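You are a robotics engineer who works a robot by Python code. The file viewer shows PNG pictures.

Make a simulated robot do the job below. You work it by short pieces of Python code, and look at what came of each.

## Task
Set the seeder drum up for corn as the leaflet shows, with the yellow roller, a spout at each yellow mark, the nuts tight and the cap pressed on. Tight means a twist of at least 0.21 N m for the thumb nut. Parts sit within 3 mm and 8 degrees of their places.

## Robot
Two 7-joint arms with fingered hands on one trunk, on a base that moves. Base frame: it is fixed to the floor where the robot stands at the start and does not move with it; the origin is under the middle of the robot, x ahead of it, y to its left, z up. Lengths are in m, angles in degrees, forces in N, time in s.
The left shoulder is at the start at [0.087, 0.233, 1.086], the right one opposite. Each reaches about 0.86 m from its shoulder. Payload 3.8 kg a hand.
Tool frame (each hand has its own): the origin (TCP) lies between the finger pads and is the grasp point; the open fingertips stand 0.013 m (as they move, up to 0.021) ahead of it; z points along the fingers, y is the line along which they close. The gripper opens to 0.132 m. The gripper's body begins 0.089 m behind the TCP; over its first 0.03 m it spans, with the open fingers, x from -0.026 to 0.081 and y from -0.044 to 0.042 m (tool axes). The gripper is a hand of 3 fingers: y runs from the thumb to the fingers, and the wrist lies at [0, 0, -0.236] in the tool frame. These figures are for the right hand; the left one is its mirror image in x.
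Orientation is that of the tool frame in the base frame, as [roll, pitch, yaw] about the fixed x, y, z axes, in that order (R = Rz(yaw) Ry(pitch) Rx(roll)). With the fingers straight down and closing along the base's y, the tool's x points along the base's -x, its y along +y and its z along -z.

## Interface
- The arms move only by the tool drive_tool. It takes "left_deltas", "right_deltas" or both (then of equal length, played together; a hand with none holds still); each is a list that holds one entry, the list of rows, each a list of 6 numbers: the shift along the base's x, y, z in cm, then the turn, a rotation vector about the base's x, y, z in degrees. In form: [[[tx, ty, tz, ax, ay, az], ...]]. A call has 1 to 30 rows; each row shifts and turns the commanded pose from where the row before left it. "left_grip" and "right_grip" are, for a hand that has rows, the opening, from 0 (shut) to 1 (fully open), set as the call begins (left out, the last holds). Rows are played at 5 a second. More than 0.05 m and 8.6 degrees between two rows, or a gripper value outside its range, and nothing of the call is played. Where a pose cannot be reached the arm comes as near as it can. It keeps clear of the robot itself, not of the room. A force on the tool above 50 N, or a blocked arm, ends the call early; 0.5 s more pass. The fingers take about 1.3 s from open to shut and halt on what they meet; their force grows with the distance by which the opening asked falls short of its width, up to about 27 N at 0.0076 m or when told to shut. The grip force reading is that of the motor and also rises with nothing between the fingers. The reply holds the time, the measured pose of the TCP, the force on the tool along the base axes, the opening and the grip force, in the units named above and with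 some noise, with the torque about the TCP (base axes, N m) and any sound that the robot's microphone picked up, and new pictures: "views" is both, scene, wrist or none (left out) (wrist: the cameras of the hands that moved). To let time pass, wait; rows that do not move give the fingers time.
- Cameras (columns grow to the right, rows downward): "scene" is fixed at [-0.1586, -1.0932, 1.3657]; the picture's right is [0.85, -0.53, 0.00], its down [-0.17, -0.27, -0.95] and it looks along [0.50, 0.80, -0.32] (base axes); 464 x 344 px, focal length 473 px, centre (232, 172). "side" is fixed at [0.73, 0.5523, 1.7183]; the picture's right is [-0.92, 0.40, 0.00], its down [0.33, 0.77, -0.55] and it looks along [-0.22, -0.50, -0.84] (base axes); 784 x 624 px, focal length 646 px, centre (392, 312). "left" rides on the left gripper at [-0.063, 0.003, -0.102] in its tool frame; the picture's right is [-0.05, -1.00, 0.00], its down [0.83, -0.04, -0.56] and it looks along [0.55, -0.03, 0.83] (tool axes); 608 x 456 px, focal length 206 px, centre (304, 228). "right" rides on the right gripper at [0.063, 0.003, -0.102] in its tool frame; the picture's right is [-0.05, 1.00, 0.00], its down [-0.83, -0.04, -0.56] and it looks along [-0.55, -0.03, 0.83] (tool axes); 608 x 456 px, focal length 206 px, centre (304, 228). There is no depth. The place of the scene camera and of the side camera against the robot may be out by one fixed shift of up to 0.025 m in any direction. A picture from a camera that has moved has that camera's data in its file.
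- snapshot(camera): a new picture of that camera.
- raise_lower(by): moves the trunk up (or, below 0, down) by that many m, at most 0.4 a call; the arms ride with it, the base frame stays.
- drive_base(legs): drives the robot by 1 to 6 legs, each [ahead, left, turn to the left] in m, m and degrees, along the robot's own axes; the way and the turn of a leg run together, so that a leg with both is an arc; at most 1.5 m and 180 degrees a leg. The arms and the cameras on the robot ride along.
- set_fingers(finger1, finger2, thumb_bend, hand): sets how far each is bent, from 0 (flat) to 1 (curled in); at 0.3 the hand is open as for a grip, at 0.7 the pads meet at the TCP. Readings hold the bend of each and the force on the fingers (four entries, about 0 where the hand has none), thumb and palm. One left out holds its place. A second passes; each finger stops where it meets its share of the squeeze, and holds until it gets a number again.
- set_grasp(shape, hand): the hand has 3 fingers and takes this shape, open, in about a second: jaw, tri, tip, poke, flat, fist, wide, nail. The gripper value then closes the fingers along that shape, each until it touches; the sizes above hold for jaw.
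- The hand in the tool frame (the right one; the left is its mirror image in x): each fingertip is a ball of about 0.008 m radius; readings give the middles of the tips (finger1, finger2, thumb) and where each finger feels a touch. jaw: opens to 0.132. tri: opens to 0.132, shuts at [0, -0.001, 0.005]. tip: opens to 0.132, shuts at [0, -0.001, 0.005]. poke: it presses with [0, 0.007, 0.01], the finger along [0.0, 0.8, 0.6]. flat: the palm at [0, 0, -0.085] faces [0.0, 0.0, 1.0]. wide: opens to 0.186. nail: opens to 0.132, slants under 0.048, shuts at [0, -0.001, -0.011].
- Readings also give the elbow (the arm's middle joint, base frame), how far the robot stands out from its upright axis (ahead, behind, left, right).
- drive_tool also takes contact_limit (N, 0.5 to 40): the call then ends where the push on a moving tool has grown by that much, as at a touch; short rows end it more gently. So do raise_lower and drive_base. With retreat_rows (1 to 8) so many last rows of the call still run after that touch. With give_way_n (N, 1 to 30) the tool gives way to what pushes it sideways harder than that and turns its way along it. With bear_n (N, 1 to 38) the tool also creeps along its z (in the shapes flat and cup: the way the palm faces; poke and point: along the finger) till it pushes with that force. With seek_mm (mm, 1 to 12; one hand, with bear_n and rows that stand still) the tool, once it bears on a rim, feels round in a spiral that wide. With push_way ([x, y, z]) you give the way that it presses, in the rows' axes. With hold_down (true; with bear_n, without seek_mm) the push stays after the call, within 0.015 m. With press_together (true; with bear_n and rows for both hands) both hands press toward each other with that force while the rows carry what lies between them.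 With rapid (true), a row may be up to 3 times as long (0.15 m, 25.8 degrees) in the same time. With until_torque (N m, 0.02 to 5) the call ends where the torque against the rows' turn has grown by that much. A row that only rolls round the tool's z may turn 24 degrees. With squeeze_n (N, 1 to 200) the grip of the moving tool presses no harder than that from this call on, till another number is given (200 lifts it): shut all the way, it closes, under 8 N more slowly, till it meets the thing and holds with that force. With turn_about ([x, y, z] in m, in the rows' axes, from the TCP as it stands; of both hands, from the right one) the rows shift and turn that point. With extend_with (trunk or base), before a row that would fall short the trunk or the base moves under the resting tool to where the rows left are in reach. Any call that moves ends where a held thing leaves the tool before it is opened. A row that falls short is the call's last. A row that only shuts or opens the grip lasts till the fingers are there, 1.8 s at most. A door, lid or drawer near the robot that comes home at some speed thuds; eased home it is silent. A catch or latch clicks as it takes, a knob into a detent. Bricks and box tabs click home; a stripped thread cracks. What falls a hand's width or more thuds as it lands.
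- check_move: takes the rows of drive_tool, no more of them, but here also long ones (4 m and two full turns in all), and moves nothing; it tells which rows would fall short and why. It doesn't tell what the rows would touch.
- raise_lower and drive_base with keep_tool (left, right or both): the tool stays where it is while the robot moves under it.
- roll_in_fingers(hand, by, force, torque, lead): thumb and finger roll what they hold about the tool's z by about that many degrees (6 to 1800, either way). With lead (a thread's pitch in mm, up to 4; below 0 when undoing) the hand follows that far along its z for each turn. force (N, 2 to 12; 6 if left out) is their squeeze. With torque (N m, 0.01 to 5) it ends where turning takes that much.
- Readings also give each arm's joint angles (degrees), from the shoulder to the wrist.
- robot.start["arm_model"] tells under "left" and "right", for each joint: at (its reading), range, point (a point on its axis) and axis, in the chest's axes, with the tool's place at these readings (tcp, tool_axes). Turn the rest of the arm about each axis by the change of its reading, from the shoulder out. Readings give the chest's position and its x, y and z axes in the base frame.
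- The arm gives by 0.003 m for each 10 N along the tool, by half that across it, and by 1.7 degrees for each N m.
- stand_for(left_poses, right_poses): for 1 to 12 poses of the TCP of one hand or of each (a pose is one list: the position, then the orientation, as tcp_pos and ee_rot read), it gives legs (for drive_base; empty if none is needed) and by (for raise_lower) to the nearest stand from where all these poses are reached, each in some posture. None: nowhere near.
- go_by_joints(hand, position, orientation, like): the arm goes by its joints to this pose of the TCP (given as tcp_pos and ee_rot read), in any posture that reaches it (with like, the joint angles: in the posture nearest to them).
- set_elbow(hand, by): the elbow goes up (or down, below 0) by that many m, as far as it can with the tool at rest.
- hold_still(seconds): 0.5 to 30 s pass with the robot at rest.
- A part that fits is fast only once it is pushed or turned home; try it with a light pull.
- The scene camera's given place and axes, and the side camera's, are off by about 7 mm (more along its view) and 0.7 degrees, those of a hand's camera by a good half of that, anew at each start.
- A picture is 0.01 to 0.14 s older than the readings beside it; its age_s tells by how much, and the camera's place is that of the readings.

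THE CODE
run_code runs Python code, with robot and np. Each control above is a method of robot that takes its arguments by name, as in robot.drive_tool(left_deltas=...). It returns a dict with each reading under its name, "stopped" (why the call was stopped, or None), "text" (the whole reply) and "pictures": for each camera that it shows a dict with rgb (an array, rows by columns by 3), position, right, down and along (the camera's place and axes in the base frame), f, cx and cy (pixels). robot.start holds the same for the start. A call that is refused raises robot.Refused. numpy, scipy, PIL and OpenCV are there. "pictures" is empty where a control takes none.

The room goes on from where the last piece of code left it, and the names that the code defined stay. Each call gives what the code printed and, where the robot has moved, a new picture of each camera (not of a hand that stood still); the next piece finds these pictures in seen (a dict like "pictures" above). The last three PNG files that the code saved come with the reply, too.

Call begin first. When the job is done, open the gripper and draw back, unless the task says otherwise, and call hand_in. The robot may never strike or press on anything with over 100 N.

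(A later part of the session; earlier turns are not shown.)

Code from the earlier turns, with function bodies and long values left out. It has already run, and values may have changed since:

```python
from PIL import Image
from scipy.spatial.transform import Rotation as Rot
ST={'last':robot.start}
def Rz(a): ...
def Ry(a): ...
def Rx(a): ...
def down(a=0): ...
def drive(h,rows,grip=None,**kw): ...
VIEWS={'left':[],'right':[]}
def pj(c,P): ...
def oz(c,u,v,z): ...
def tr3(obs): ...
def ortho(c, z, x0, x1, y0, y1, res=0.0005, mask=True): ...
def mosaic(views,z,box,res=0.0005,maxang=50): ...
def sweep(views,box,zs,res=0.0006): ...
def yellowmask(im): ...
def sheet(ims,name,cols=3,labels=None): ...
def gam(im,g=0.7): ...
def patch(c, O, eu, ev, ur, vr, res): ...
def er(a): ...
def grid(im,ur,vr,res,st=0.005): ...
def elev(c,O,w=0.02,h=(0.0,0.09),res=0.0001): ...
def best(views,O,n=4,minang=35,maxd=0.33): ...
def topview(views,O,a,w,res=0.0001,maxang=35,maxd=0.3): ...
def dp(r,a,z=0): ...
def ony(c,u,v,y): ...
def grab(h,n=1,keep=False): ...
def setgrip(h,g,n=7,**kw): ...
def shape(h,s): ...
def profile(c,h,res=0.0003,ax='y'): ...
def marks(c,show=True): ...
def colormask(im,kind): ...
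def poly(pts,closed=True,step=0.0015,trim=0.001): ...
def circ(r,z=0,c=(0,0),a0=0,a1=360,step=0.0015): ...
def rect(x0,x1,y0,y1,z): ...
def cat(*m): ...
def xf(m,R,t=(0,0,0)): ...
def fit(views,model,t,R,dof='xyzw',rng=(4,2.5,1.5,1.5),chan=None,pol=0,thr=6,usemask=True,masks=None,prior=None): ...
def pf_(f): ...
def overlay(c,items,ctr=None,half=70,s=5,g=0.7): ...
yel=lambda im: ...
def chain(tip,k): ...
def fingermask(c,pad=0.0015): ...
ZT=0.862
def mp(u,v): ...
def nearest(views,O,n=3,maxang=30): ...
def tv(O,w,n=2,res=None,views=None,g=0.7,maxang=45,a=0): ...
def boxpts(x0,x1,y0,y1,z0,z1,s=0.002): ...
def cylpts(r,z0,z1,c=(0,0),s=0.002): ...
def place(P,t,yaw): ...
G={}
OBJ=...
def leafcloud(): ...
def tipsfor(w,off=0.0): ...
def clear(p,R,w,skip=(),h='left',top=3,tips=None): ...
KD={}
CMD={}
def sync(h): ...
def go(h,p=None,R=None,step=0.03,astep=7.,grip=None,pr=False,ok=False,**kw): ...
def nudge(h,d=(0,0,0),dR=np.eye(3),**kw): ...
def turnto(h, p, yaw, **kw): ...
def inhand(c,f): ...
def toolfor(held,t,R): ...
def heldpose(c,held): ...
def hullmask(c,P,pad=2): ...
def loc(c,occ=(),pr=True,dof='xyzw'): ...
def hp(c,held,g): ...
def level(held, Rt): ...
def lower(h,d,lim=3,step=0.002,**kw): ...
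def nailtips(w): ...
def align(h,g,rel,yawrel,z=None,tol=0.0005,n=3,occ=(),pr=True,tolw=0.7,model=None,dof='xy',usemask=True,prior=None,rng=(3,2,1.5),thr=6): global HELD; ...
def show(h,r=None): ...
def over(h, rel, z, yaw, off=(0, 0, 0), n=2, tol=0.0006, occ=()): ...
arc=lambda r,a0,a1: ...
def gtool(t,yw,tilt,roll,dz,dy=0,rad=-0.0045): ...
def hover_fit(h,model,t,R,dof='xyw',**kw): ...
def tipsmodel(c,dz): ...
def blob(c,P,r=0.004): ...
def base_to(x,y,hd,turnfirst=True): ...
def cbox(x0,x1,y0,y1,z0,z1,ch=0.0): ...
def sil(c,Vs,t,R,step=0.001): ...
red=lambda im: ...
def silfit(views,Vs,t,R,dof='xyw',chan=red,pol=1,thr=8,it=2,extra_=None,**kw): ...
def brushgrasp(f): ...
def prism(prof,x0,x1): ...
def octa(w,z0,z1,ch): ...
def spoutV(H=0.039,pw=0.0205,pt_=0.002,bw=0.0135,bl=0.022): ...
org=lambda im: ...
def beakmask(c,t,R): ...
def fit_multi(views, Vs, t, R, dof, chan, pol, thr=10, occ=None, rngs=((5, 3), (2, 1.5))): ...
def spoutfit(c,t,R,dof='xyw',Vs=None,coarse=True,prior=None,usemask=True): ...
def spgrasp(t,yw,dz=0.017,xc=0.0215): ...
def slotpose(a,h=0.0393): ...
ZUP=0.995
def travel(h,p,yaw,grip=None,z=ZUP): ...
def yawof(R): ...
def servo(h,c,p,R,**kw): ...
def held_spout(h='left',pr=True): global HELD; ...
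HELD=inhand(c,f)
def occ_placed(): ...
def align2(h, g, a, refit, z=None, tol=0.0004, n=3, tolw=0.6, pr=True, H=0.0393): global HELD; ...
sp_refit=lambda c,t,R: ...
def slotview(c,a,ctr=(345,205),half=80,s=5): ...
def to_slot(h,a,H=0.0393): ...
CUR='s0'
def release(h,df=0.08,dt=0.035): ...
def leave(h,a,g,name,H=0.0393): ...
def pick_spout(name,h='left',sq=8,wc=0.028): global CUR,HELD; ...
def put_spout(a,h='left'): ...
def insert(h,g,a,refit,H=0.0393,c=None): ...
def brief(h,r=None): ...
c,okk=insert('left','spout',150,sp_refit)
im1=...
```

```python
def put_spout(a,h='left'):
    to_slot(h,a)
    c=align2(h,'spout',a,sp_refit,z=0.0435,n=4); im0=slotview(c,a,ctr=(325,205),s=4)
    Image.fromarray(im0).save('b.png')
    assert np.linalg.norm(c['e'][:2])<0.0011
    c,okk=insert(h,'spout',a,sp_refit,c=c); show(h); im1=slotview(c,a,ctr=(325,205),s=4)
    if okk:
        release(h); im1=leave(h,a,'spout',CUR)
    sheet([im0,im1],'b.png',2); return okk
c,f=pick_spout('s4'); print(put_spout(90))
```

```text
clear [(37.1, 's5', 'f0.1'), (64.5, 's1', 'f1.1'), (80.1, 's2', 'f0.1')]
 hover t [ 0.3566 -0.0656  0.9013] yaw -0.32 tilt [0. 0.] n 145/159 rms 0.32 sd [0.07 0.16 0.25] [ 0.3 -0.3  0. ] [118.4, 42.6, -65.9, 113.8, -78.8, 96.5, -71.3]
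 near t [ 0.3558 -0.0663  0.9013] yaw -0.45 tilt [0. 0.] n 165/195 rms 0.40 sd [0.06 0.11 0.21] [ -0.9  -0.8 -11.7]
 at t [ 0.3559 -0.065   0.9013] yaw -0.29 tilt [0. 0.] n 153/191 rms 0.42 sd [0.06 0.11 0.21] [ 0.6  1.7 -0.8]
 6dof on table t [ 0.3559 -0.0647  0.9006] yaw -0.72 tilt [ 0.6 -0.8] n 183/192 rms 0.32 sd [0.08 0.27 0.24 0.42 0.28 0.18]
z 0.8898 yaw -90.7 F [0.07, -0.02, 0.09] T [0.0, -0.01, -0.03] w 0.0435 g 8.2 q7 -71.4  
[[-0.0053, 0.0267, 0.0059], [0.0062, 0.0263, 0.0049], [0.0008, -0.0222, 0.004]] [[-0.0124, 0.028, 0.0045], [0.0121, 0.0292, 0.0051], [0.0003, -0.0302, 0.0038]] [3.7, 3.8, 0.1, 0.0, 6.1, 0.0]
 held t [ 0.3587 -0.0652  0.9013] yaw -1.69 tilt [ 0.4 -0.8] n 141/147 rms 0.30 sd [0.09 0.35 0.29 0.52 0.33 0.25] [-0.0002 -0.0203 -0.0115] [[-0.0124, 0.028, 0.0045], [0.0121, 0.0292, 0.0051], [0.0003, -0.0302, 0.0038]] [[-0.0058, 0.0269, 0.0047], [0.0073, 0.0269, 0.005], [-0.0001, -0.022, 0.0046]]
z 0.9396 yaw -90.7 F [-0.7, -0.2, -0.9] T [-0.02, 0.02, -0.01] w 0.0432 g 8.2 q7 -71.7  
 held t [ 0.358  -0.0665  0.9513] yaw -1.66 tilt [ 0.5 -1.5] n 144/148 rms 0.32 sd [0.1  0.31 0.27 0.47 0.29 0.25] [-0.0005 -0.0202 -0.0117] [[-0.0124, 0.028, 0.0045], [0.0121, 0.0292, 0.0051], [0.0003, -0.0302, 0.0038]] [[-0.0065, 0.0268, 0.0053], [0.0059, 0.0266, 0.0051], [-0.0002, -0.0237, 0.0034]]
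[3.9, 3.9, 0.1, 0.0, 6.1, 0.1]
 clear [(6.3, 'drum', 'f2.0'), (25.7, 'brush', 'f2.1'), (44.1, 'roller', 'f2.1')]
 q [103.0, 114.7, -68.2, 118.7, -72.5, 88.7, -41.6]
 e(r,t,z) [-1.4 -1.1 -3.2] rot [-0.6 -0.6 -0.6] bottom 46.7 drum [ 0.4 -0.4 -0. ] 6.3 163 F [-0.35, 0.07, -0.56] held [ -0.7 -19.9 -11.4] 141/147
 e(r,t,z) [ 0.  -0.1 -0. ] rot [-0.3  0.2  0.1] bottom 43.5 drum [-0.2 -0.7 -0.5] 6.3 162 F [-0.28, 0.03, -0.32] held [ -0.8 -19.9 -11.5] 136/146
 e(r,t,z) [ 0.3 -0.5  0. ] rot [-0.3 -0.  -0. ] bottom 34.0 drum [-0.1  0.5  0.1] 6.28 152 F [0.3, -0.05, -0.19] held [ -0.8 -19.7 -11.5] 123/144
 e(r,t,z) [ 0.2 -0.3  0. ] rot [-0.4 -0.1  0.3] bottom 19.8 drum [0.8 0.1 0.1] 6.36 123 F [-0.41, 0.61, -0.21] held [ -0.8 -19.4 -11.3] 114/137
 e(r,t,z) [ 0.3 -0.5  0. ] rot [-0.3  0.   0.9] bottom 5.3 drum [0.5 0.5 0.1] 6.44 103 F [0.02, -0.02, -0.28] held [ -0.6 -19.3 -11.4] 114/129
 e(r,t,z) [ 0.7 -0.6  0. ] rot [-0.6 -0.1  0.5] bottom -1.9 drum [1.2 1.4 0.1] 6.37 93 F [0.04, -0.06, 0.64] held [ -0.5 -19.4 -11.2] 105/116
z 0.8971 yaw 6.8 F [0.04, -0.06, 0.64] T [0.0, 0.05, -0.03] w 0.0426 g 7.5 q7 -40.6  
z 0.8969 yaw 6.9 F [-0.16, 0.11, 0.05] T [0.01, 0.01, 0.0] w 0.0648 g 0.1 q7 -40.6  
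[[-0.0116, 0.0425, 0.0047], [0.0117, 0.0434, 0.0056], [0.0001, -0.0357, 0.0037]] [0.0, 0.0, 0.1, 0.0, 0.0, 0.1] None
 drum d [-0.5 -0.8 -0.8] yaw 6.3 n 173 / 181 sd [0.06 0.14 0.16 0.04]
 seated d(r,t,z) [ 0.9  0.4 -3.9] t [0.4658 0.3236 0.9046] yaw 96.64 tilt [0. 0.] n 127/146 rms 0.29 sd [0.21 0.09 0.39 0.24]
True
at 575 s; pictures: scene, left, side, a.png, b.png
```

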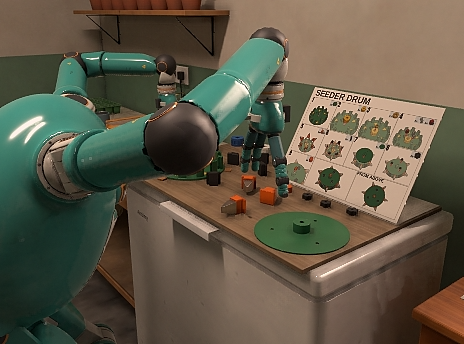

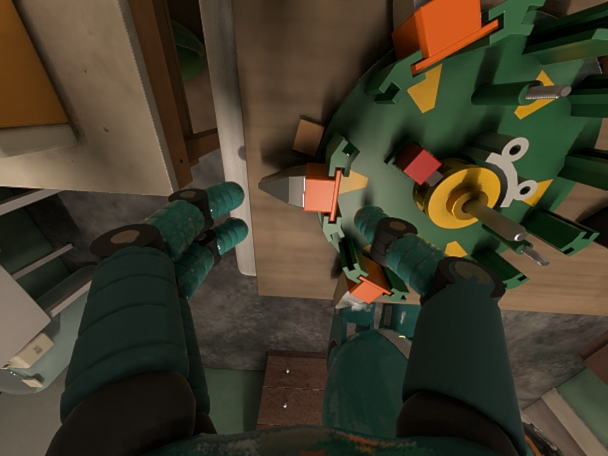

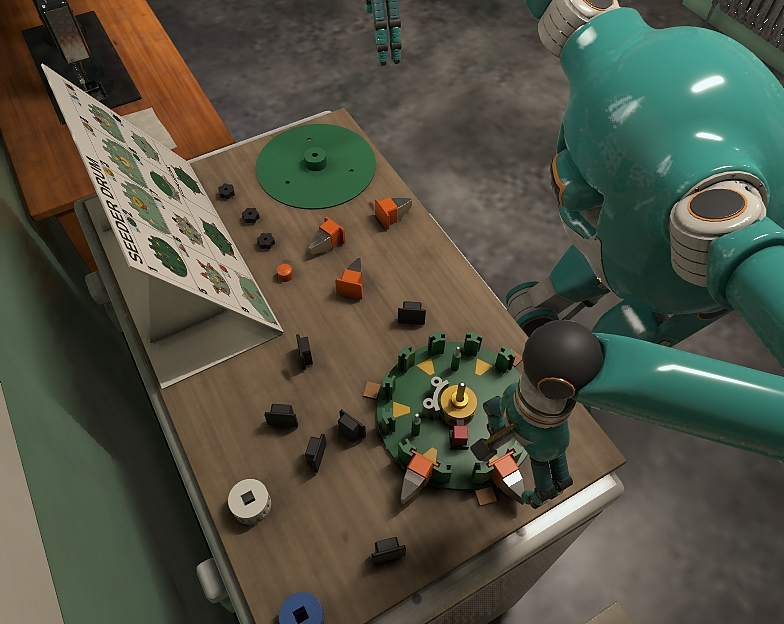

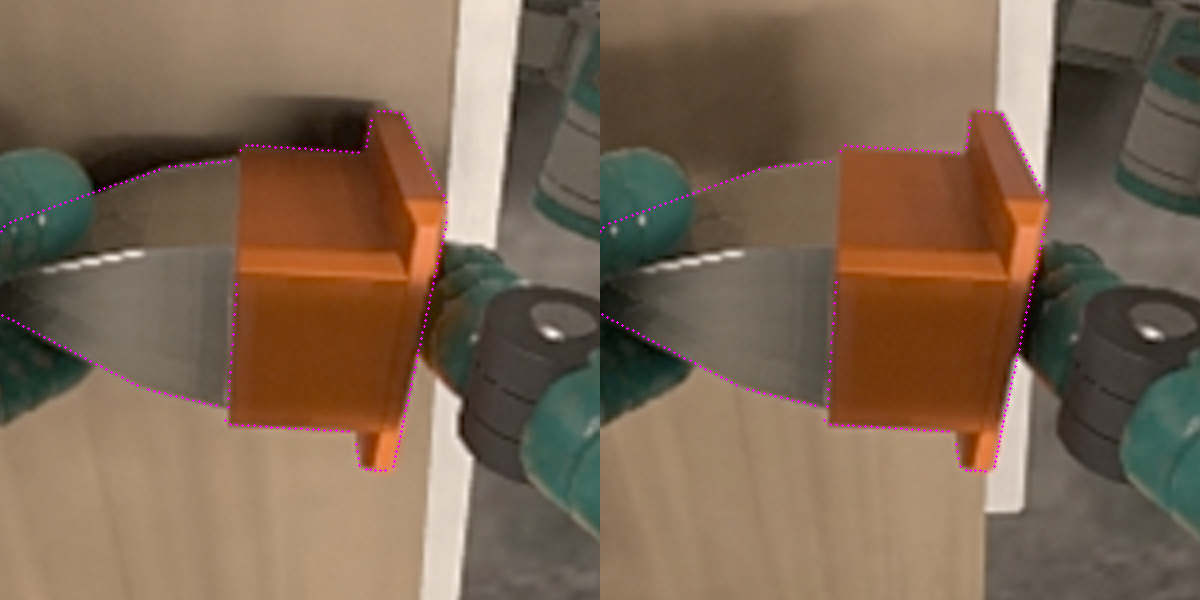

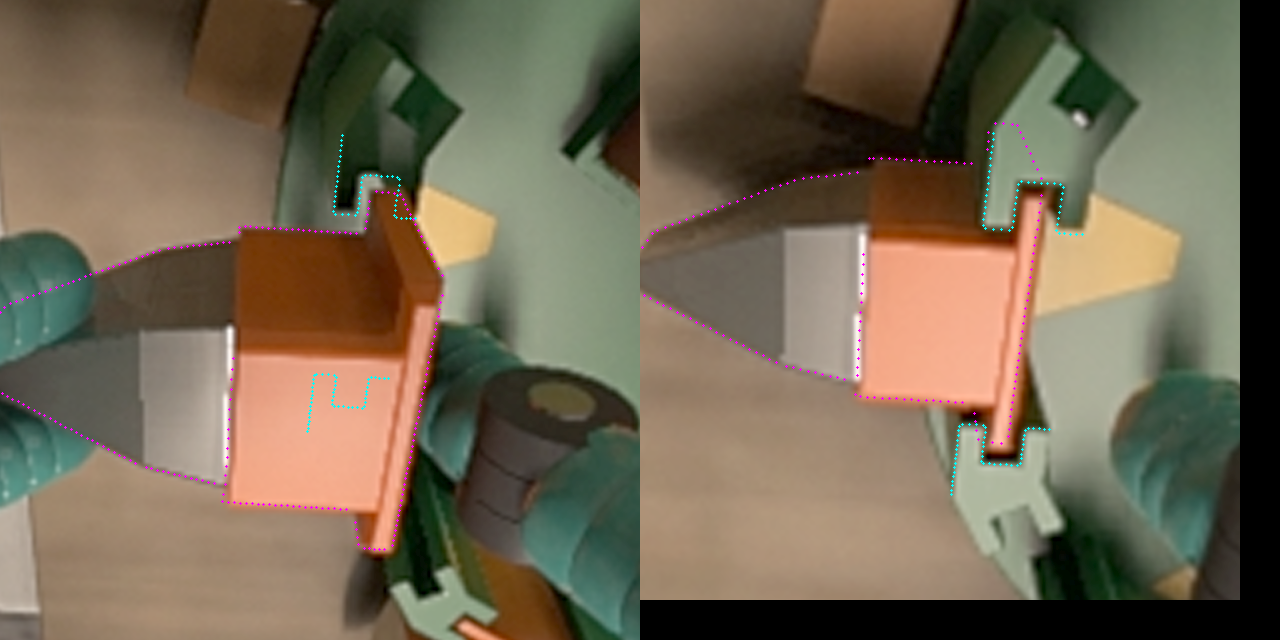

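```python
c,f=pick_spout('s5'); print(put_spout(210))
```

```text
clear [(40.0, 's2', 'f2.1'), (67.6, 'cover', 'f2.0'), (80.0, 's1', 'f2.1')]
 hover t [ 0.4353 -0.1452  0.9013] yaw -173.65 tilt [0. 0.] n 146/162 rms 0.35 sd [0.09 0.13 0.21] [-0.6 -0.3  0. ] [127.0, 31.3, -75.2, 92.1, -77.2, 91.5, 105.8]
 near t [ 0.4352 -0.1446  0.9013] yaw -174.03 tilt [0. 0.] n 159/186 rms 0.32 sd [0.06 0.1  0.17] [ -0.1  -0.3 -11.5]
 at t [ 0.4353 -0.1447  0.9013] yaw -174.07 tilt [0. 0.] n 158/199 rms 0.41 sd [0.07 0.09 0.18] [0.  0.7 1.5]
 6dof on table t [ 0.4347 -0.1434  0.9023] yaw -173.71 tilt [-1.4  2.1] n 177/196 rms 0.31 sd [0.13 0.29 0.27 0.43 0.3  0.2 ]
z 0.8885 yaw 96.0 F [0.28, 0.13, 0.07] T [0.0, -0.01, 0.02] w 0.0391 g 7.8 q7 106.6  
[[-0.0073, 0.0266, 0.0065], [0.0064, 0.0253, 0.0069], [-0.0002, -0.0208, 0.0041]] [[-0.0119, 0.0268, 0.0051], [0.0121, 0.0264, 0.005], [0.0005, -0.027, 0.0045]] [4.1, 4.0, 0.0, 0.0, 6.2, 0.0]
 held t [ 0.4313 -0.1449  0.9023] yaw -174.17 tilt [-2.6  0.9] n 116/140 rms 0.27 sd [0.13 0.34 0.27 0.51 0.32 0.28] [-0.0009 -0.0176 -0.0145] [[-0.0119, 0.0268, 0.0051], [0.0121, 0.0264, 0.005], [0.0005, -0.027, 0.0045]] [[-0.0071, 0.026, 0.0064], [0.0065, 0.0267, 0.0068], [0.0, -0.0216, 0.0046]]
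z 0.9371 yaw 96.0 F [-0.4, -0.5, 0.0] T [-0.03, -0.02, 0.0] w 0.0391 g 8.5 q7 105.6  
 held t [ 0.4319 -0.1452  0.9524] yaw -174.05 tilt [-2.7  1. ] n 120/138 rms 0.31 sd [0.12 0.36 0.28 0.51 0.3  0.29] [-0.0007 -0.0175 -0.0142] [[-0.0119, 0.0268, 0.0051], [0.0121, 0.0264, 0.005], [0.0005, -0.027, 0.0045]] [[-0.0066, 0.0268, 0.0084], [0.0058, 0.0257, 0.0075], [-0.0007, -0.0207, 0.0038]]
[4.3, 4.3, 0.0, 0.0, 6.1, 0.1]
 clear [(6.1, 'drum', 'f2.0'), (42.0, 'roller', 'f2.1'), (48.8, 'nut', 'f2.1')]
 q [117.9, 90.4, -70.2, 135.3, -66.3, 89.5, 119.4]
 e(r,t,z) [-0.7  0.1 -3.3] rot [-0.2  0.3 -0.2] bottom 46.8 drum [-0.2  0.7 -0.7] 6.35 166 F [0.05, -0.14, -0.1] held [ -0.7 -17.5 -14.4] 117/135
 e(r,t,z) [ 0.6 -0.3 -0.1] rot [-0.3  0.2 -0.4] bottom 43.6 drum [0.2 0.7 0.2] 6.4 165 F [-0.02, 0.29, -0.34] held [ -0.9 -17.6 -14.5] 124/140
 e(r,t,z) [ 0.3  0.6 -0.3] rot [-0.3  0.2 -0.3] bottom 43.8 drum [-0.4  0.7  0.2] 6.33 161 F [-0.3, 0.07, -0.45] held [ -0.9 -17.6 -14.6] 124/139
 e(r,t,z) [-0.4 -0.8  1. ] rot [-0.4  0.3 -0.3] bottom 42.5 drum [-0.5  0.1  0.2] 6.34 164 F [0.06, 0.14, -0.61] held [ -1.  -17.5 -14.5] 120/136
 e(r,t,z) [ 0.3  0.5 -0.1] rot [-0.4  0.3 -0.3] bottom 43.6 drum [-0.3  1.1 -0.1] 6.33 160 F [-0.14, -0.26, -0.49] held [ -1.  -17.5 -14.6] 124/141
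 e(r,t,z) [-0.3  0.1  0. ] rot [-1.   0.2  0.5] bottom 34.0 drum [-0.5  1.2  0.4] 6.3 142 F [1.56, -1.18, 0.18] held [ -0.7 -17.4 -14.7] 121/138
 e(r,t,z) [ 0.7 -0.2  0. ] rot [-0.8 -0.1  0.5] bottom 19.9 drum [ 0.5 -0.5  0.5] 6.27 118 F [0.05, -0.99, 0.03] held [ -0.8 -17.3 -14.8] 105/123
 e(r,t,z) [ 0.4 -0.2  0. ] rot [-1.  -0.2  0.3] bottom 6.4 drum [-0.5  0.8 -0. ] 6.26 109 F [1.02, -0.44, -0.16] held [ -0.9 -17.4 -15. ] 102/122
 e(r,t,z) [ 0.2 -0.4  0. ] rot [-1.1 -0.4  0.7] bottom -0.4 drum [-0.3  0.   0. ] 6.32 89 F [0.35, 0.28, 2.82] held [ -0.9 -17.2 -15.3] 105/118
z 0.8945 yaw 126.3 F [0.35, 0.28, 2.82] T [0.0, -0.04, -0.02] w 0.0389 g 8.3 q7 120.3  
z 0.8944 yaw 126.4 F [0.06, 0.34, 0.98] T [0.01, 0.01, 0.01] w 0.0602 g 0.0 q7 120.3  
[[-0.0121, 0.0406, 0.0051], [0.0113, 0.0402, 0.0052], [-0.0004, -0.0338, 0.0043]] [0.1, 0.1, 0.1, 0.0, 0.0, 0.0] None
 drum d [ 0.2  0.7 -0. ] yaw 6.32 n 169 / 174 sd [0.13 0.07 0.15 0.04]
 seated d(r,t,z) [ 0.7  0.6 -2. ] t [0.3986 0.1678 0.9073] yaw -143.81 tilt [0. 0.] n 131/154 rms 0.30 sd [0.14 0.2  0.4  0.23]
True
at 616 s; pictures: scene, left, side, a.png, b.png
```

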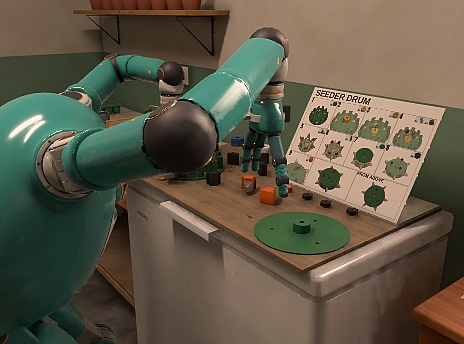

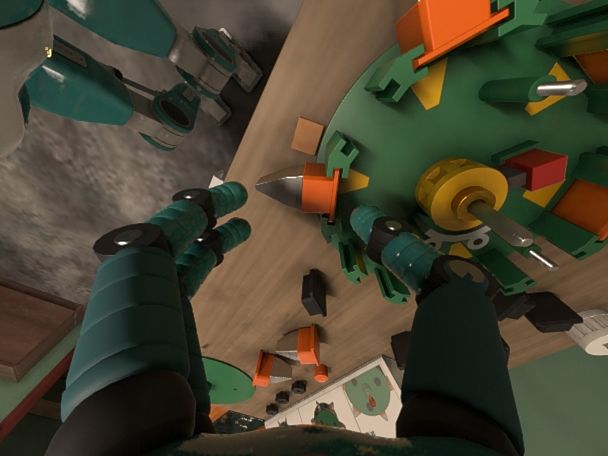

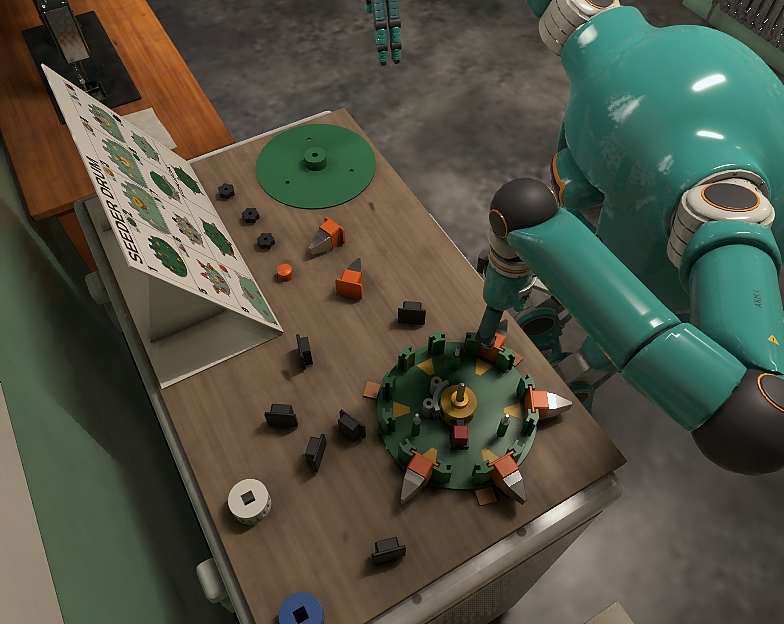

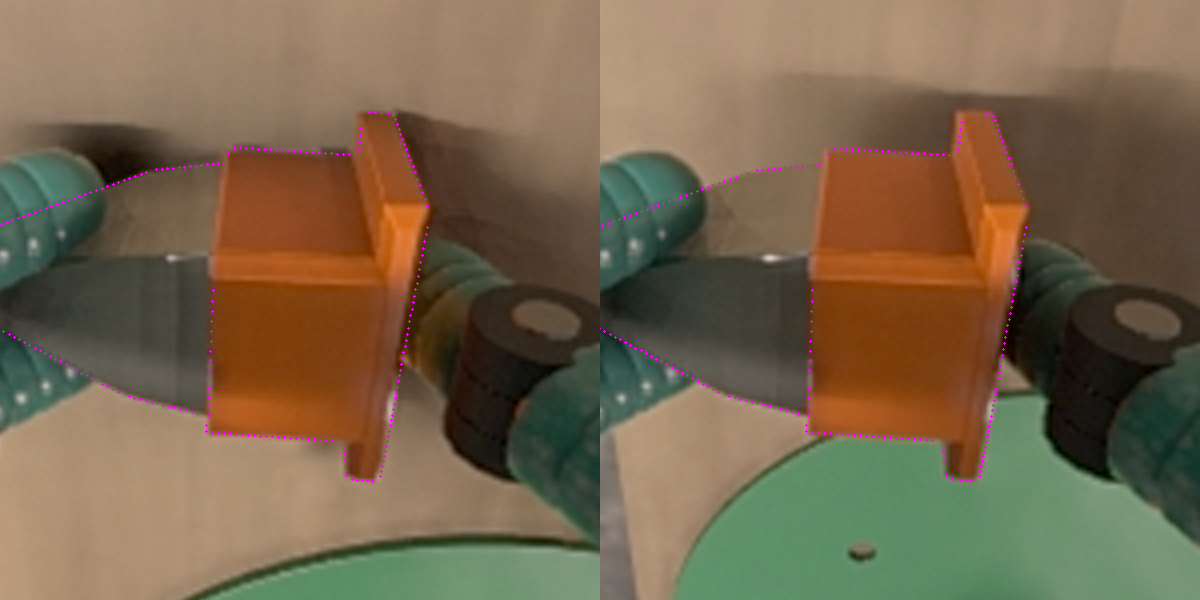

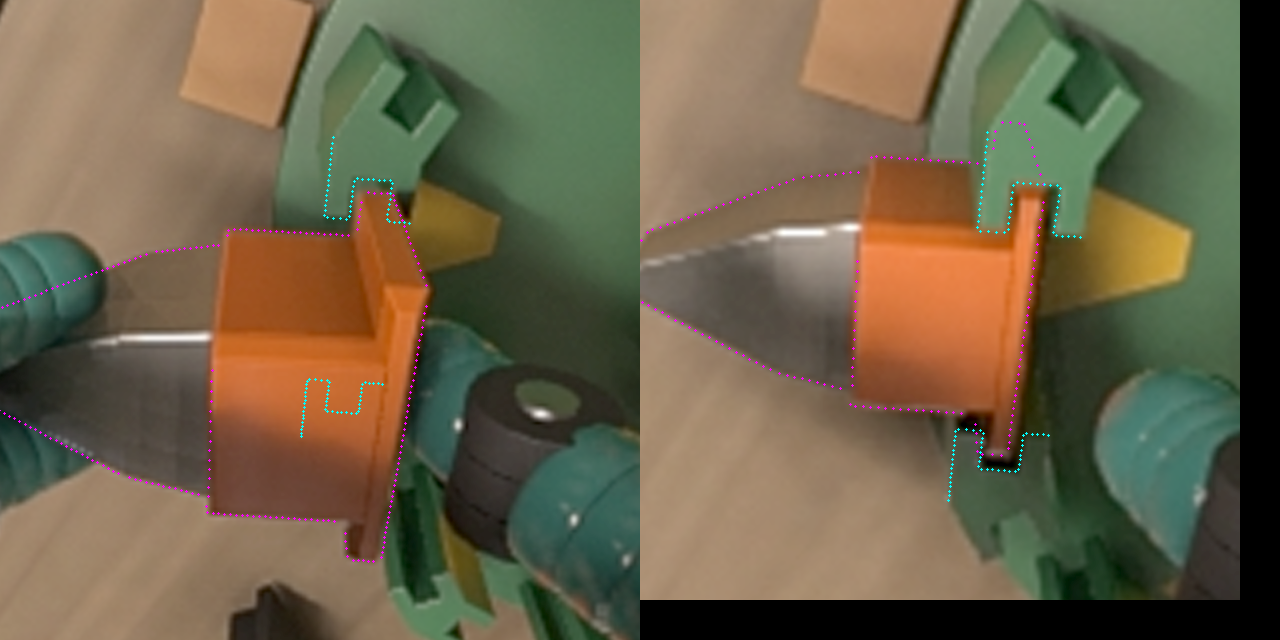

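```python
def blankV(bl=0.013,**kw): return spoutV(**{**dict(H=0.0393,pw=0.0208,pt_=0.0022,bw=0.014,bl=bl),**kw})
BLV=blankV()
dark=lambda im:-(im[...,0]*1.0+im[...,1]*0.5)/1.5
def blankfit(c,t,R,dof='xyw',Vs=None,coarse=True,prior=None,usemask=True):
    Vs=Vs or BLV
    if coarse:
        f=fit([c],sil(c,Vs,t,R),t,R,dof='xy',chan=dark,pol=1,thr=4,rng=(7,4),usemask=usemask); t,R=f['t'],f['R']
    for rg in ((4,2.5),(2,1.5)):
        M=sil(c,Vs,t,R); f=fit([c],M,t,R,dof=dof,rng=rg,thr=3.5,prior=prior,usemask=usemask); t,R=f['t'],f['R']
    f['M']=M; return f
AV=VIEWS['left']+VIEWS['right']
for kw in (dict(),dict(bl=0.012),dict(bl=0.014),dict(H=0.038),dict(bw=0.0135),dict(pt_=0.002),dict(pw=0.0205)):
    tot=0;N=0;rm=[];sp_=[]
    for k in range(6):
        g,t,yw=OBJ['b%d'%k]; t=np.r_[t[:2],ZT+kw.get('H',0.0393)]
        fs=[blankfit(c,t,Rz(yw),Vs=blankV(**kw),coarse=False) for c in nearest(AV,t,4,45)]
        for f in fs: tot+=f['n'];N+=f['N'];rm.append(f['rms'])
        sp_.append(np.std([f['t'][:2] for f in fs],0).mean())
    print(kw,tot,N,np.mean(rm).round(3),np.mean(sp_).round(5))
ims=[]
for k in range(6):
    g,t,yw=OBJ['b%d'%k]; t=np.r_[t[:2],ZT+0.0393]; vs=nearest(AV,t,5,50); fs=[blankfit(c,t,Rz(yw),coarse=False) for c in vs]
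    print(k,[(f['t'][:2].round(4).tolist(),f['yaw']) for f in fs])
    OBJ['b%d'%k]=(g,np.median([f['t'] for f in fs],0),float(np.median([f['yaw'] for f in fs])))
    f=fs[0]; ims.append(overlay(vs[0],[(f['M'],f['t'],f['R'])],ctr=pj(vs[0],f['t']+f['R']@[0.005,0,-0.02]),half=55,s=4,g=0.55))
sheet(ims,'a.png',3)
```

```text
{} 1538 1774 0.286 0.00025
{'bl': 0.012} 1187 1500 0.252 0.00036
{'bl': 0.014} 1616 1822 0.276 0.00028
{'H': 0.038} 1424 1695 0.267 0.00023
{'bw': 0.0135} 1523 1765 0.293 0.00022
{'pt_': 0.002} 1481 1750 0.303 0.00024
{'pw': 0.0205} 1519 1751 0.308 0.00025
0 [([0.6434, 0.3698], -99.23), ([0.644, 0.3696], -98.56), ([0.6441, 0.3697], -97.06), ([0.6441, 0.3699], -100.61), ([0.6438, 0.3696], -98.42)]
1 [([0.6776, 0.2139], -36.83), ([0.6784, 0.2139], -35.46), ([0.6781, 0.2141], -35.67), ([0.6778, 0.2134], -36.95), ([0.678, 0.2138], -36.77)]
2 [([0.6217, 0.193], 29.54), ([0.6217, 0.1928], 28.76), ([0.6216, 0.1925], 29.23), ([0.6212, 0.1934], 29.11), ([0.6217, 0.1931], 29.34)]
3 [([0.7084, 0.1482], -116.71), ([0.7085, 0.1479], -115.81), ([0.7089, 0.1475], -116.52), ([0.7085, 0.1472], -119.27)]
4 [([0.6493, 0.0571], 169.5), ([0.6493, 0.0576], 168.5), ([0.6491, 0.0569], 171.22), ([0.649, 0.0567], 170.82)]
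5 [([0.474, 0.0626], -117.79), ([0.4746, 0.0631], -119.56), ([0.4751, 0.0632], -119.24), ([0.4749, 0.0631], -117.32), ([0.4751, 0.0633], -116.76)]
at 616 s; pictures: a.png
```

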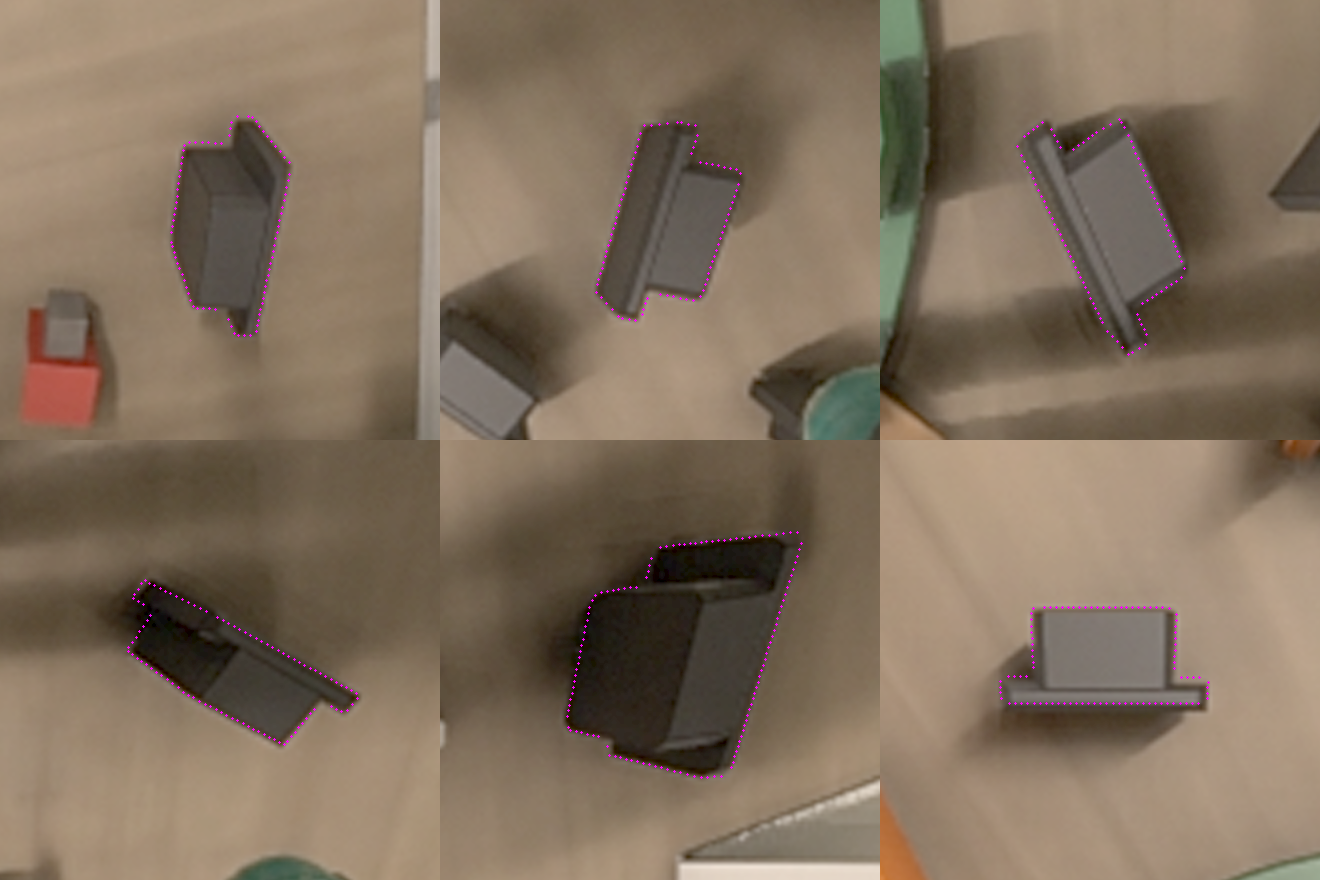

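```python
BLV=blankV(bl=0.0139)
G['blank']=np.vstack([boxpts(-0.0022,0.0022,-0.0208,0.0208,-0.039,0),boxpts(0.002,0.014,-0.014,0.014,-0.039,0)]); KD.pop('blank',None)
def chain(tip,k):
    tip=np.array(tip,float); s=1 if k<2 else -1; y=abs(tip[1]); x=tip[0]
    if tip[2]<-0.005: ch=[tip,tip+[0,s*0.023,-0.005],[x,s*(0.04+y*0.9),-0.047],[x,s*0.03,-0.093]]
    elif k<2: ch=[tip,tip+[0,0.017-max(0,y-0.03)*0.2+max(0,0.022-y)*0.12,-0.012-max(0,y-0.03)*0.15],[x,min(0.039+0.56*y,0.072),-0.046],[x,0.03,-0.093]]
    else: ch=[tip,tip+[0,-0.009+max(0,y-0.03)*0.25-max(0,0.023-y)*0.3,-0.018],[x,-min(0.038+0.56*y,0.07),-0.044],[x,-0.03,-0.093]]
    return np.array(ch,float)
def blgrasp(t,yw,dz=0.012,out=0,side=0,flip=False):
    R=Rz(yw)@Rx(side)@Ry(out)@down(90 if flip else -90); mid=np.array(t)+er(yw)*0.0057+[0,0,-dz]
    return mid-R@[0,-0.00085,0.0045],R
for k in range(6):
    g,t,yw=OBJ['b%d'%k]; print('b%d'%k,round(yw-90),clear(*blgrasp(t,yw),0.026,['b%d'%k],top=2),'flip',clear(*blgrasp(t,yw,flip=True),0.026,['b%d'%k],top=2))
for out in (0,10,15):
    print(out,[(side,[clear(*blgrasp(*slotpose(120),dz,out,side),0.018,top=1)[0][0] for dz in (0.009,0.012)]) for side in (0,25,30,35,40,45)])
print(clear(*blgrasp(*slotpose(60)),0.02))
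for u_ in (0.008,0.012,0.016,0.02): print(u_,[clear(*blgrasp(*slotpose(120,0.0393+u_),0.007,o_),0.017,top=1)[0][0] for o_ in (0,8,12)])
```

```text
b0 -189 [(15.3, 's0', 'f0.0'), (60.0, 'drum', 'f0.1')] flip [(30.7, 's0', 'f2.1'), (69.4, 'drum', 'f2.1')]
b1 -127 [(14.1, 'b3', 'f0.0'), (26.1, 'b2', 'f2.1')] flip [(11.5, 'b2', 'f1.1'), (27.9, 'b3', 'f2.0')]
b2 -61 [(-8.0, 'b1', 'f0.0'), (15.6, 'drum', 'f2.1')] flip [(2.8, 'drum', 'f0.1'), (7.2, 'b1', 'f2.0')]
b3 -207 [(30.9, 'b4', 'f0.1'), (36.6, 'b1', 'f2.0')] flip [(22.8, 'b1', 'f1.1'), (39.0, 'b4', 'f2.1')]
b4 80 [(32.0, 'leaf', 'f2.1'), (76.5, 'b3', 'f2.1')] flip [(21.3, 'leaf', 'f0.1'), (62.7, 'b3', 'f1.1')]
b5 -208 [(23.7, 'drum', 'f2.1'), (58.0, 's1', 'f1.0')] flip [(10.4, 'drum', 'f1.1'), (68.4, 'guide', 'f1.1')]
0 [(0, [-9.1, -8.7]), (25, [-1.9, -2.9]), (30, [-1.6, -2.5]), (35, [-1.3, -1.9]), (40, [-0.9, -1.1]), (45, [-0.5, -0.4])]
10 [(0, [-3.0, -4.7]), (25, [2.0, 1.3]), (30, [2.3, 1.7]), (35, [2.1, 1.7]), (40, [1.3, 1.1]), (45, [0.7, 0.6])]
15 [(0, [-0.1, -1.0]), (25, [2.9, 2.1]), (30, [1.9, 1.1]), (35, [1.0, 0.1]), (40, [0.0, -0.6]), (45, [-0.8, -1.2])]
[(7.4, 'drum', 'f2.0'), (14.8, 'brush', 'f2.0'), (22.9, 's0', 'f2.0')]
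0.008 [-4.0, 0.0, 2.0]
0.012 [-2.0, 1.7, 3.4]
0.016 [0.1, 3.4, 4.9]
0.02 [2.2, 5.0, 6.3]
at 616 s; pictures: none, as the robot has not moved
```

```python
def go_R(h,p,R,z=ZUP,grip=None):
    # travel at height z to above p, turning the way that keeps joint 7 in range, and end in orientation R
    p0,R0=CMD[h]
    if p0[2]<z-0.005: go(h,np.r_[p0[:2],z],step=0.02)
    p0,R0=CMD[h]; p0=p0.copy()
    def tw(R_): 
        zz=R_[:,2]; ax=np.cross(zz,[0,0,-1]); s=np.linalg.norm(ax)
        Q=Rot.from_rotvec(ax/s*np.arcsin(min(1,s))).as_matrix() if s>1e-6 else np.eye(3)
        y=yawof(Q@R_); return y,Rz(-y)@R_
    y0,T0=tw(R0); y1,T1=tw(R); q7=ST['last'][h+'_joint angles'][6]; sg=1 if h=='left' else -1; d=(y1-y0+180)%360-180
    if abs(q7+sg*d)>abs(q7+sg*(d-360*np.sign(d))): d-=360*np.sign(d)
    n=int(abs(d)//120)+1; rv=Rot.from_matrix(T1@T0.T).as_rotvec()
    for i in range(1,n+1): go(h,p0+(np.r_[p[:2],z]-p0)*i/n,Rz(y0+d*i/n)@Rot.from_rotvec(rv*i/n).as_matrix()@T0,grip=grip)
def held_blank(h='left',pr=True,prior=(2,2,0.7,2,2,2)):
    c=grab(h); t,R=heldpose(c,HELD)
    f=blankfit(c,t,R,dof='xyw',coarse=False); f=blankfit(c,f['t'],f['R'],dof='xyzuvw',coarse=False,prior=list(prior))
    if pr: print(' held',pf_(f),inhand(c,f)[0],ST['last'][h+'_finger forces'])
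    return c,f
def pick_blank(name,h='left',sq=8,w0=0.026,**gk):
    global HELD,CUR
    CUR=name
    g,t,yw=OBJ[name]; t=np.r_[t[:2],ZT+0.0393]; p,R=blgrasp(t,yw,**gk); print(' clear',clear(p,R,w0,[name],h=h))
    go_R(h,p,R,grip=w0/0.132); go(h,p+[0,0,0.04],R,step=0.02)
    c=grab(h); f=blankfit(c,t,Rz(yw)); print(' hover',pf_(f),((f['t']-t)*1000).round(1),c['q'])
    Image.fromarray(overlay(c,[(f['M'],f['t'],f['R'])],ctr=(305,200),half=70,s=5,g=0.55)).save('a.png')
    assert f['n']>0.6*f['N'] and f['n']>40 and np.linalg.norm(f['t']-t)<0.004, 'poor fit'
    p,R=blgrasp(f['t'],f['yaw'],**gk); servo(h,c,p+[0,0,0.02],R,step=0.01)
    c=grab(h); f=blankfit(c,f['t'],f['R'],coarse=False); p,R=blgrasp(f['t'],f['yaw'],**gk); print(' near',pf_(f),((p-c['pf'])*1000).round(1))
    if np.linalg.norm((p-c['pf'])[:2])>0.0012: servo(h,c,np.r_[p[:2],c['pf'][2]],R); c['pf']=np.r_[p[:2],c['pf'][2]]; c['Rf']=R
    r=servo(h,c,p,R,step=0.003,contact_limit=3); assert not r['stopped']
    c=grab(h); f=blankfit(c,f['t'],f['R'],coarse=False); p,R=blgrasp(f['t'],f['yaw'],**gk); print(' at',pf_(f),((p-c['pf'])*1000).round(1))
    print(' 6dof on table',pf_(blankfit(c,f['t'],f['R'],dof='xyzuvw',coarse=False,prior=[2,2,0.7,2,2,2])))
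    if np.linalg.norm((p-c['pf'])[:2])>0.001:
        servo(h,c,p,R); c=grab(h); f=blankfit(c,f['t'],f['R'],coarse=False)
    HELD=inhand(c,f)
    r=drive(h,[[0]*6]*8,0.0,squeeze_n=sq); show(h); print(r.get(h+'_touch'),r[h+'_fingertips'],r[h+'_finger forces'])
    assert r[h+'_finger forces'][4]>3
    c,f=held_blank(h); HELD=inhand(c,f)
    im0=overlay(c,[(f['M'],f['t'],f['R'])],ctr=(305,215),half=55,s=5,g=0.55)
    nudge(h,[0,0,0.05],step=0.01); show(h)
    c,f=held_blank(h); HELD=inhand(c,f)
    sheet([im0,overlay(c,[(f['M'],f['t'],f['R'])],ctr=(305,215),half=55,s=5,g=0.55)],'a.png',2)
    return c,f
c,f=pick_blank('b5')
```

```text
clear [(23.7, 'drum', 'f2.1'), (58.0, 's1', 'f1.0'), (75.1, 'guide', 'f2.1')]
 hover t [0.4747 0.0634 0.9013] yaw -118.23 tilt [0. 0.] n 70/93 rms 0.30 sd [0.14 0.11 0.4 ] [-0.2  0.3  0. ] [120.2, 67.0, -75.6, 113.2, -75.5, 90.6, 146.1]
 near t [0.4746 0.064  0.9013] yaw -117.33 tilt [0. 0.] n 64/77 rms 0.30 sd [0.12 0.1  0.34] [  0.1   0.3 -20.1]
 at t [0.4747 0.0639 0.9013] yaw -117.49 tilt [0. 0.] n 86/103 rms 0.38 sd [0.12 0.09 0.29] [ 0.  -0.1 -0. ]
 6dof on table t [0.4745 0.0639 0.8999] yaw -115.68 tilt [-1.5 -0.4] n 87/117 rms 0.35 sd [0.5  0.27 0.49 0.46 0.7  0.4 ]
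z 0.8939 yaw 152.6 F [0.04, -0.16, -0.01] T [-0.01, 0.0, 0.04] w 0.0141 g 8.1 q7 147.1  
[[-0.0105, 0.0084, 0.0051], [0.0117, 0.0081, 0.005], [0.0004, -0.01, 0.0042]] [[-0.0124, 0.0139, 0.0043], [0.0118, 0.0135, 0.0059], [0.0004, -0.0151, 0.0034]] [3.7, 3.2, 0.0, 0.1, 6.7, 0.1]
 held t [0.4738 0.0638 0.9014] yaw -117.37 tilt [-2.5 -0.7] n 65/72 rms 0.20 sd [0.49 0.2  0.47 0.41 0.67 0.32] [-0.0006 -0.006  -0.0075] [3.6, 3.3, 0.0, 0.0, 6.8, 0.1]
z 0.9445 yaw 152.6 F [-0.5, -0.4, 0.4] T [0.0, -0.01, 0.01] w 0.0141 g 7.8 q7 146.0  
 held t [0.4734 0.0642 0.9525] yaw -118.09 tilt [-2.2 -0.4] n 77/80 rms 0.19 sd [0.5  0.19 0.46 0.37 0.69 0.27] [-0.0007 -0.0061 -0.0081] [3.6, 3.3, 0.0, 0.0, 6.8, 0.0]
at 629 s; pictures: scene, left, side, a.png
```

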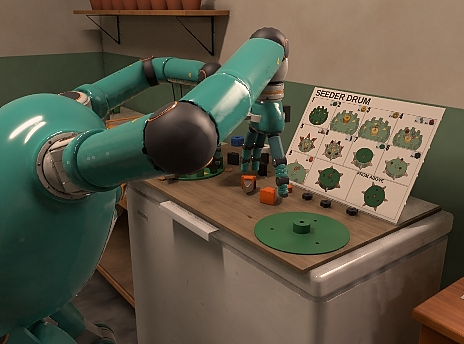

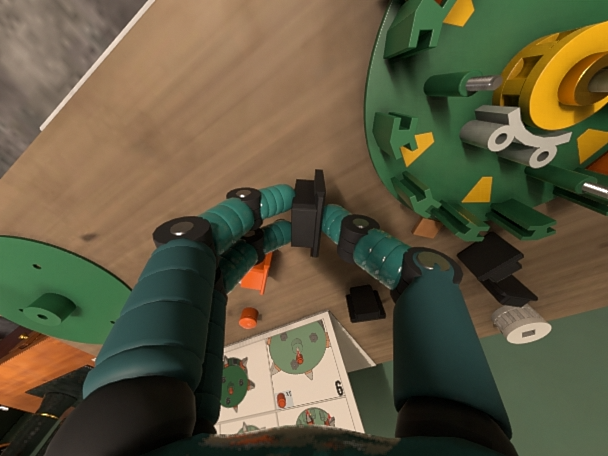

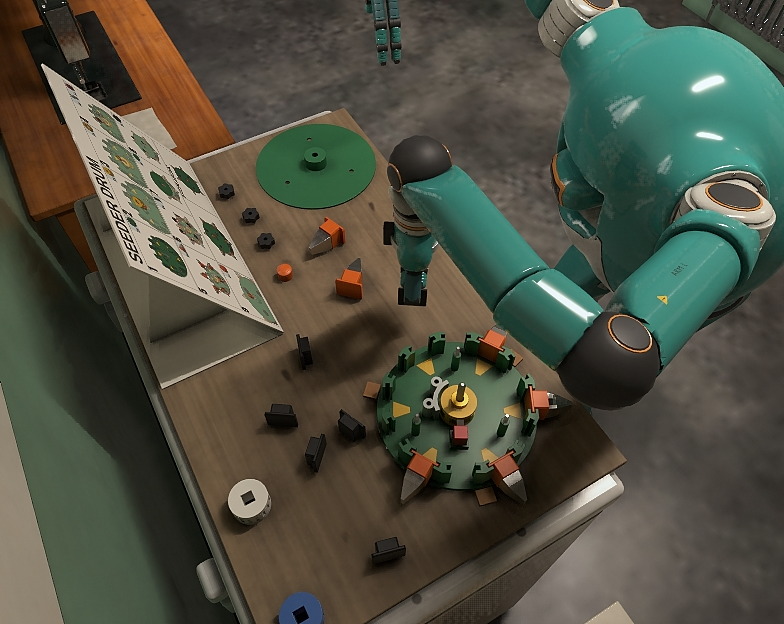

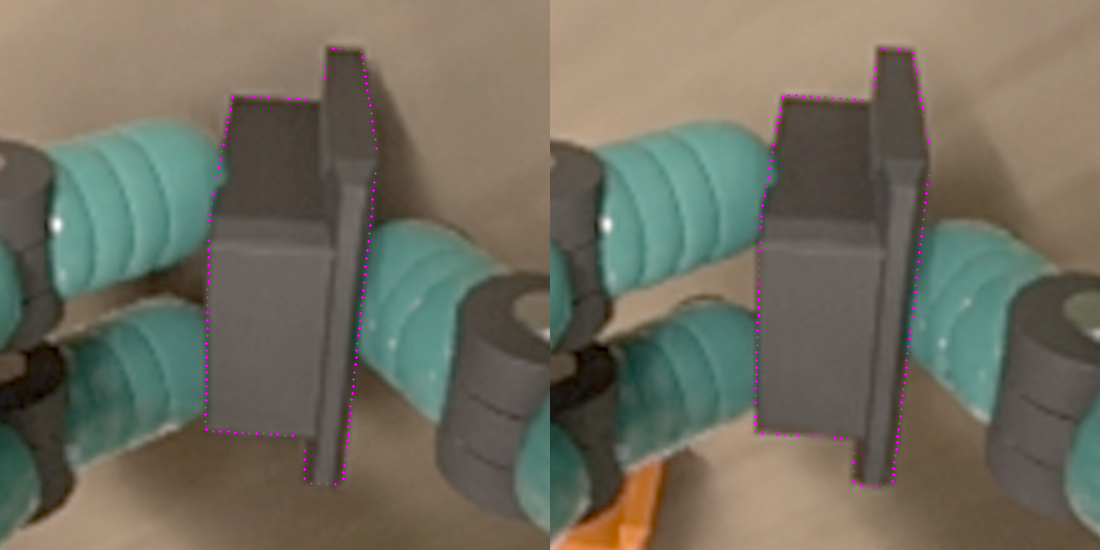

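```python
def park(name,xy,toolyaw,zpick,h='left',R=None):
    R=down(toolyaw) if R is None else R
    p=np.r_[xy,zpick]; print(' clear',clear(p,R,0.026,[name],h=h))
    go_R(h,p,R); go(h,p+[0,0,0.006],R,step=0.02)
    r=lower(h,0.009,lim=2.8,step=0.001); c=grab(h); print(c['pf'],ST['last'][h+'_mean force'])
    if c['pf'][2]>zpick+0.0012: r=lower(h,c['pf'][2]-zpick+0.001,lim=2.8,step=0.001); c=grab(h); print(c['pf'],ST['last'][h+'_mean force'])
    if ST['last'][h+'_mean force'][2]>2.5: nudge(h,[0,0,0.0005])
    setgrip(h,0.024/0.132,3); nudge(h,[0,0,0.035],step=0.007)
    t,Rr=heldpose(c,HELD); c=grab(h); f=blankfit(c,np.r_[t[:2],ZT+0.0393],Rz(np.degrees(np.arctan2(Rr[1,0],Rr[0,0])))); print(' parked',pf_(f))
    OBJ[name]=('blank',f['t'],f['yaw'])
park('b5',[0.43,-0.04],90,0.8939)
c,f=pick_blank('b2',w0=0.023,flip=True,dz=0.009)
```

```text
clear [(41.1, 's1', 'f2.1'), (85.8, 's2', 'f2.1'), (116.1, 'drum', 'cam')]
 [left] [0.4301, -0.0401, 0.894] z 0.8940 yaw 89.9 F [0.1, -0.4, 0.5] T [-0.02, 0.0, -0.02] w 0.0133 g 7.7 q7 98.2 stopped in row 10 (left hand): the force on the tool changed by as much as was asked; the commanded pose now l 
[ 0.4296 -0.0396  0.8936] [-0.03, 0.02, 1.21]
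 parked t [ 0.4371 -0.0392  0.9013] yaw 179.90 tilt [0. 0.] n 79/99 rms 0.22 sd [0.06 0.16 0.28]
 clear [(2.7, 'drum', 'f0.1'), (8.5, 'b1', 'f2.0'), (55.2, 'b3', 'f2.0')]
 hover t [0.6208 0.1943 0.9013] yaw 29.34 tilt [0. 0.] n 95/104 rms 0.31 sd [0.1  0.15 0.26] [-0.9  1.3  0. ] [112.7, 73.0, -73.1, 81.7, -80.6, 95.5, 74.5]
 near t [0.6207 0.1926 0.9013] yaw 29.40 tilt [0. 0.] n 101/115 rms 0.28 sd [0.09 0.13 0.23] [ -1.1  -0.6 -20.3]
 at t [0.6207 0.1935 0.9013] yaw 29.26 tilt [0. 0.] n 102/122 rms 0.23 sd [0.07 0.11 0.2 ] [0.3 0.4 1.3]
 6dof on table t [0.6206 0.1934 0.9006] yaw 29.52 tilt [-1.6  1.6] n 122/127 rms 0.32 sd [0.23 0.41 0.4  0.68 0.48 0.24]
z 0.8959 yaw 119.1 F [-0.02, 0.08, 0.0] T [0.01, 0.02, -0.02] w 0.0124 g 7.8 q7 75.0  
[[-0.0108, 0.0085, 0.0043], [0.0123, 0.0092, 0.0057], [-0.0004, -0.0079, 0.0039]] [[-0.012, 0.0142, 0.0048], [0.0119, 0.0151, 0.0047], [0.0001, -0.0146, 0.0033]] [3.9, 3.7, 0.1, 0.0, 7.6, 0.0]
 held t [0.6191 0.1921 0.9008] yaw 28.56 tilt [-3.1 -0.8] n 75/80 rms 0.29 sd [0.25 0.44 0.41 0.73 0.55 0.34] [ 0.0002  0.0064 -0.0053] [3.9, 3.7, 0.1, 0.0, 7.6, 0.0]
z 0.9455 yaw 119.1 F [-0.4, 0.1, -1.1] T [-0.02, -0.01, 0.0] w 0.0125 g 8.1 q7 74.2  
 held t [0.62   0.1926 0.9505] yaw 28.64 tilt [-3.2  0.1] n 85/85 rms 0.17 sd [0.23 0.37 0.38 0.57 0.45 0.28] [ 0.0002  0.0063 -0.005 ] [3.9, 4.1, 0.0, 0.0, 8.0, 0.0]
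at 655 s; pictures: scene, left, side, a.png
```

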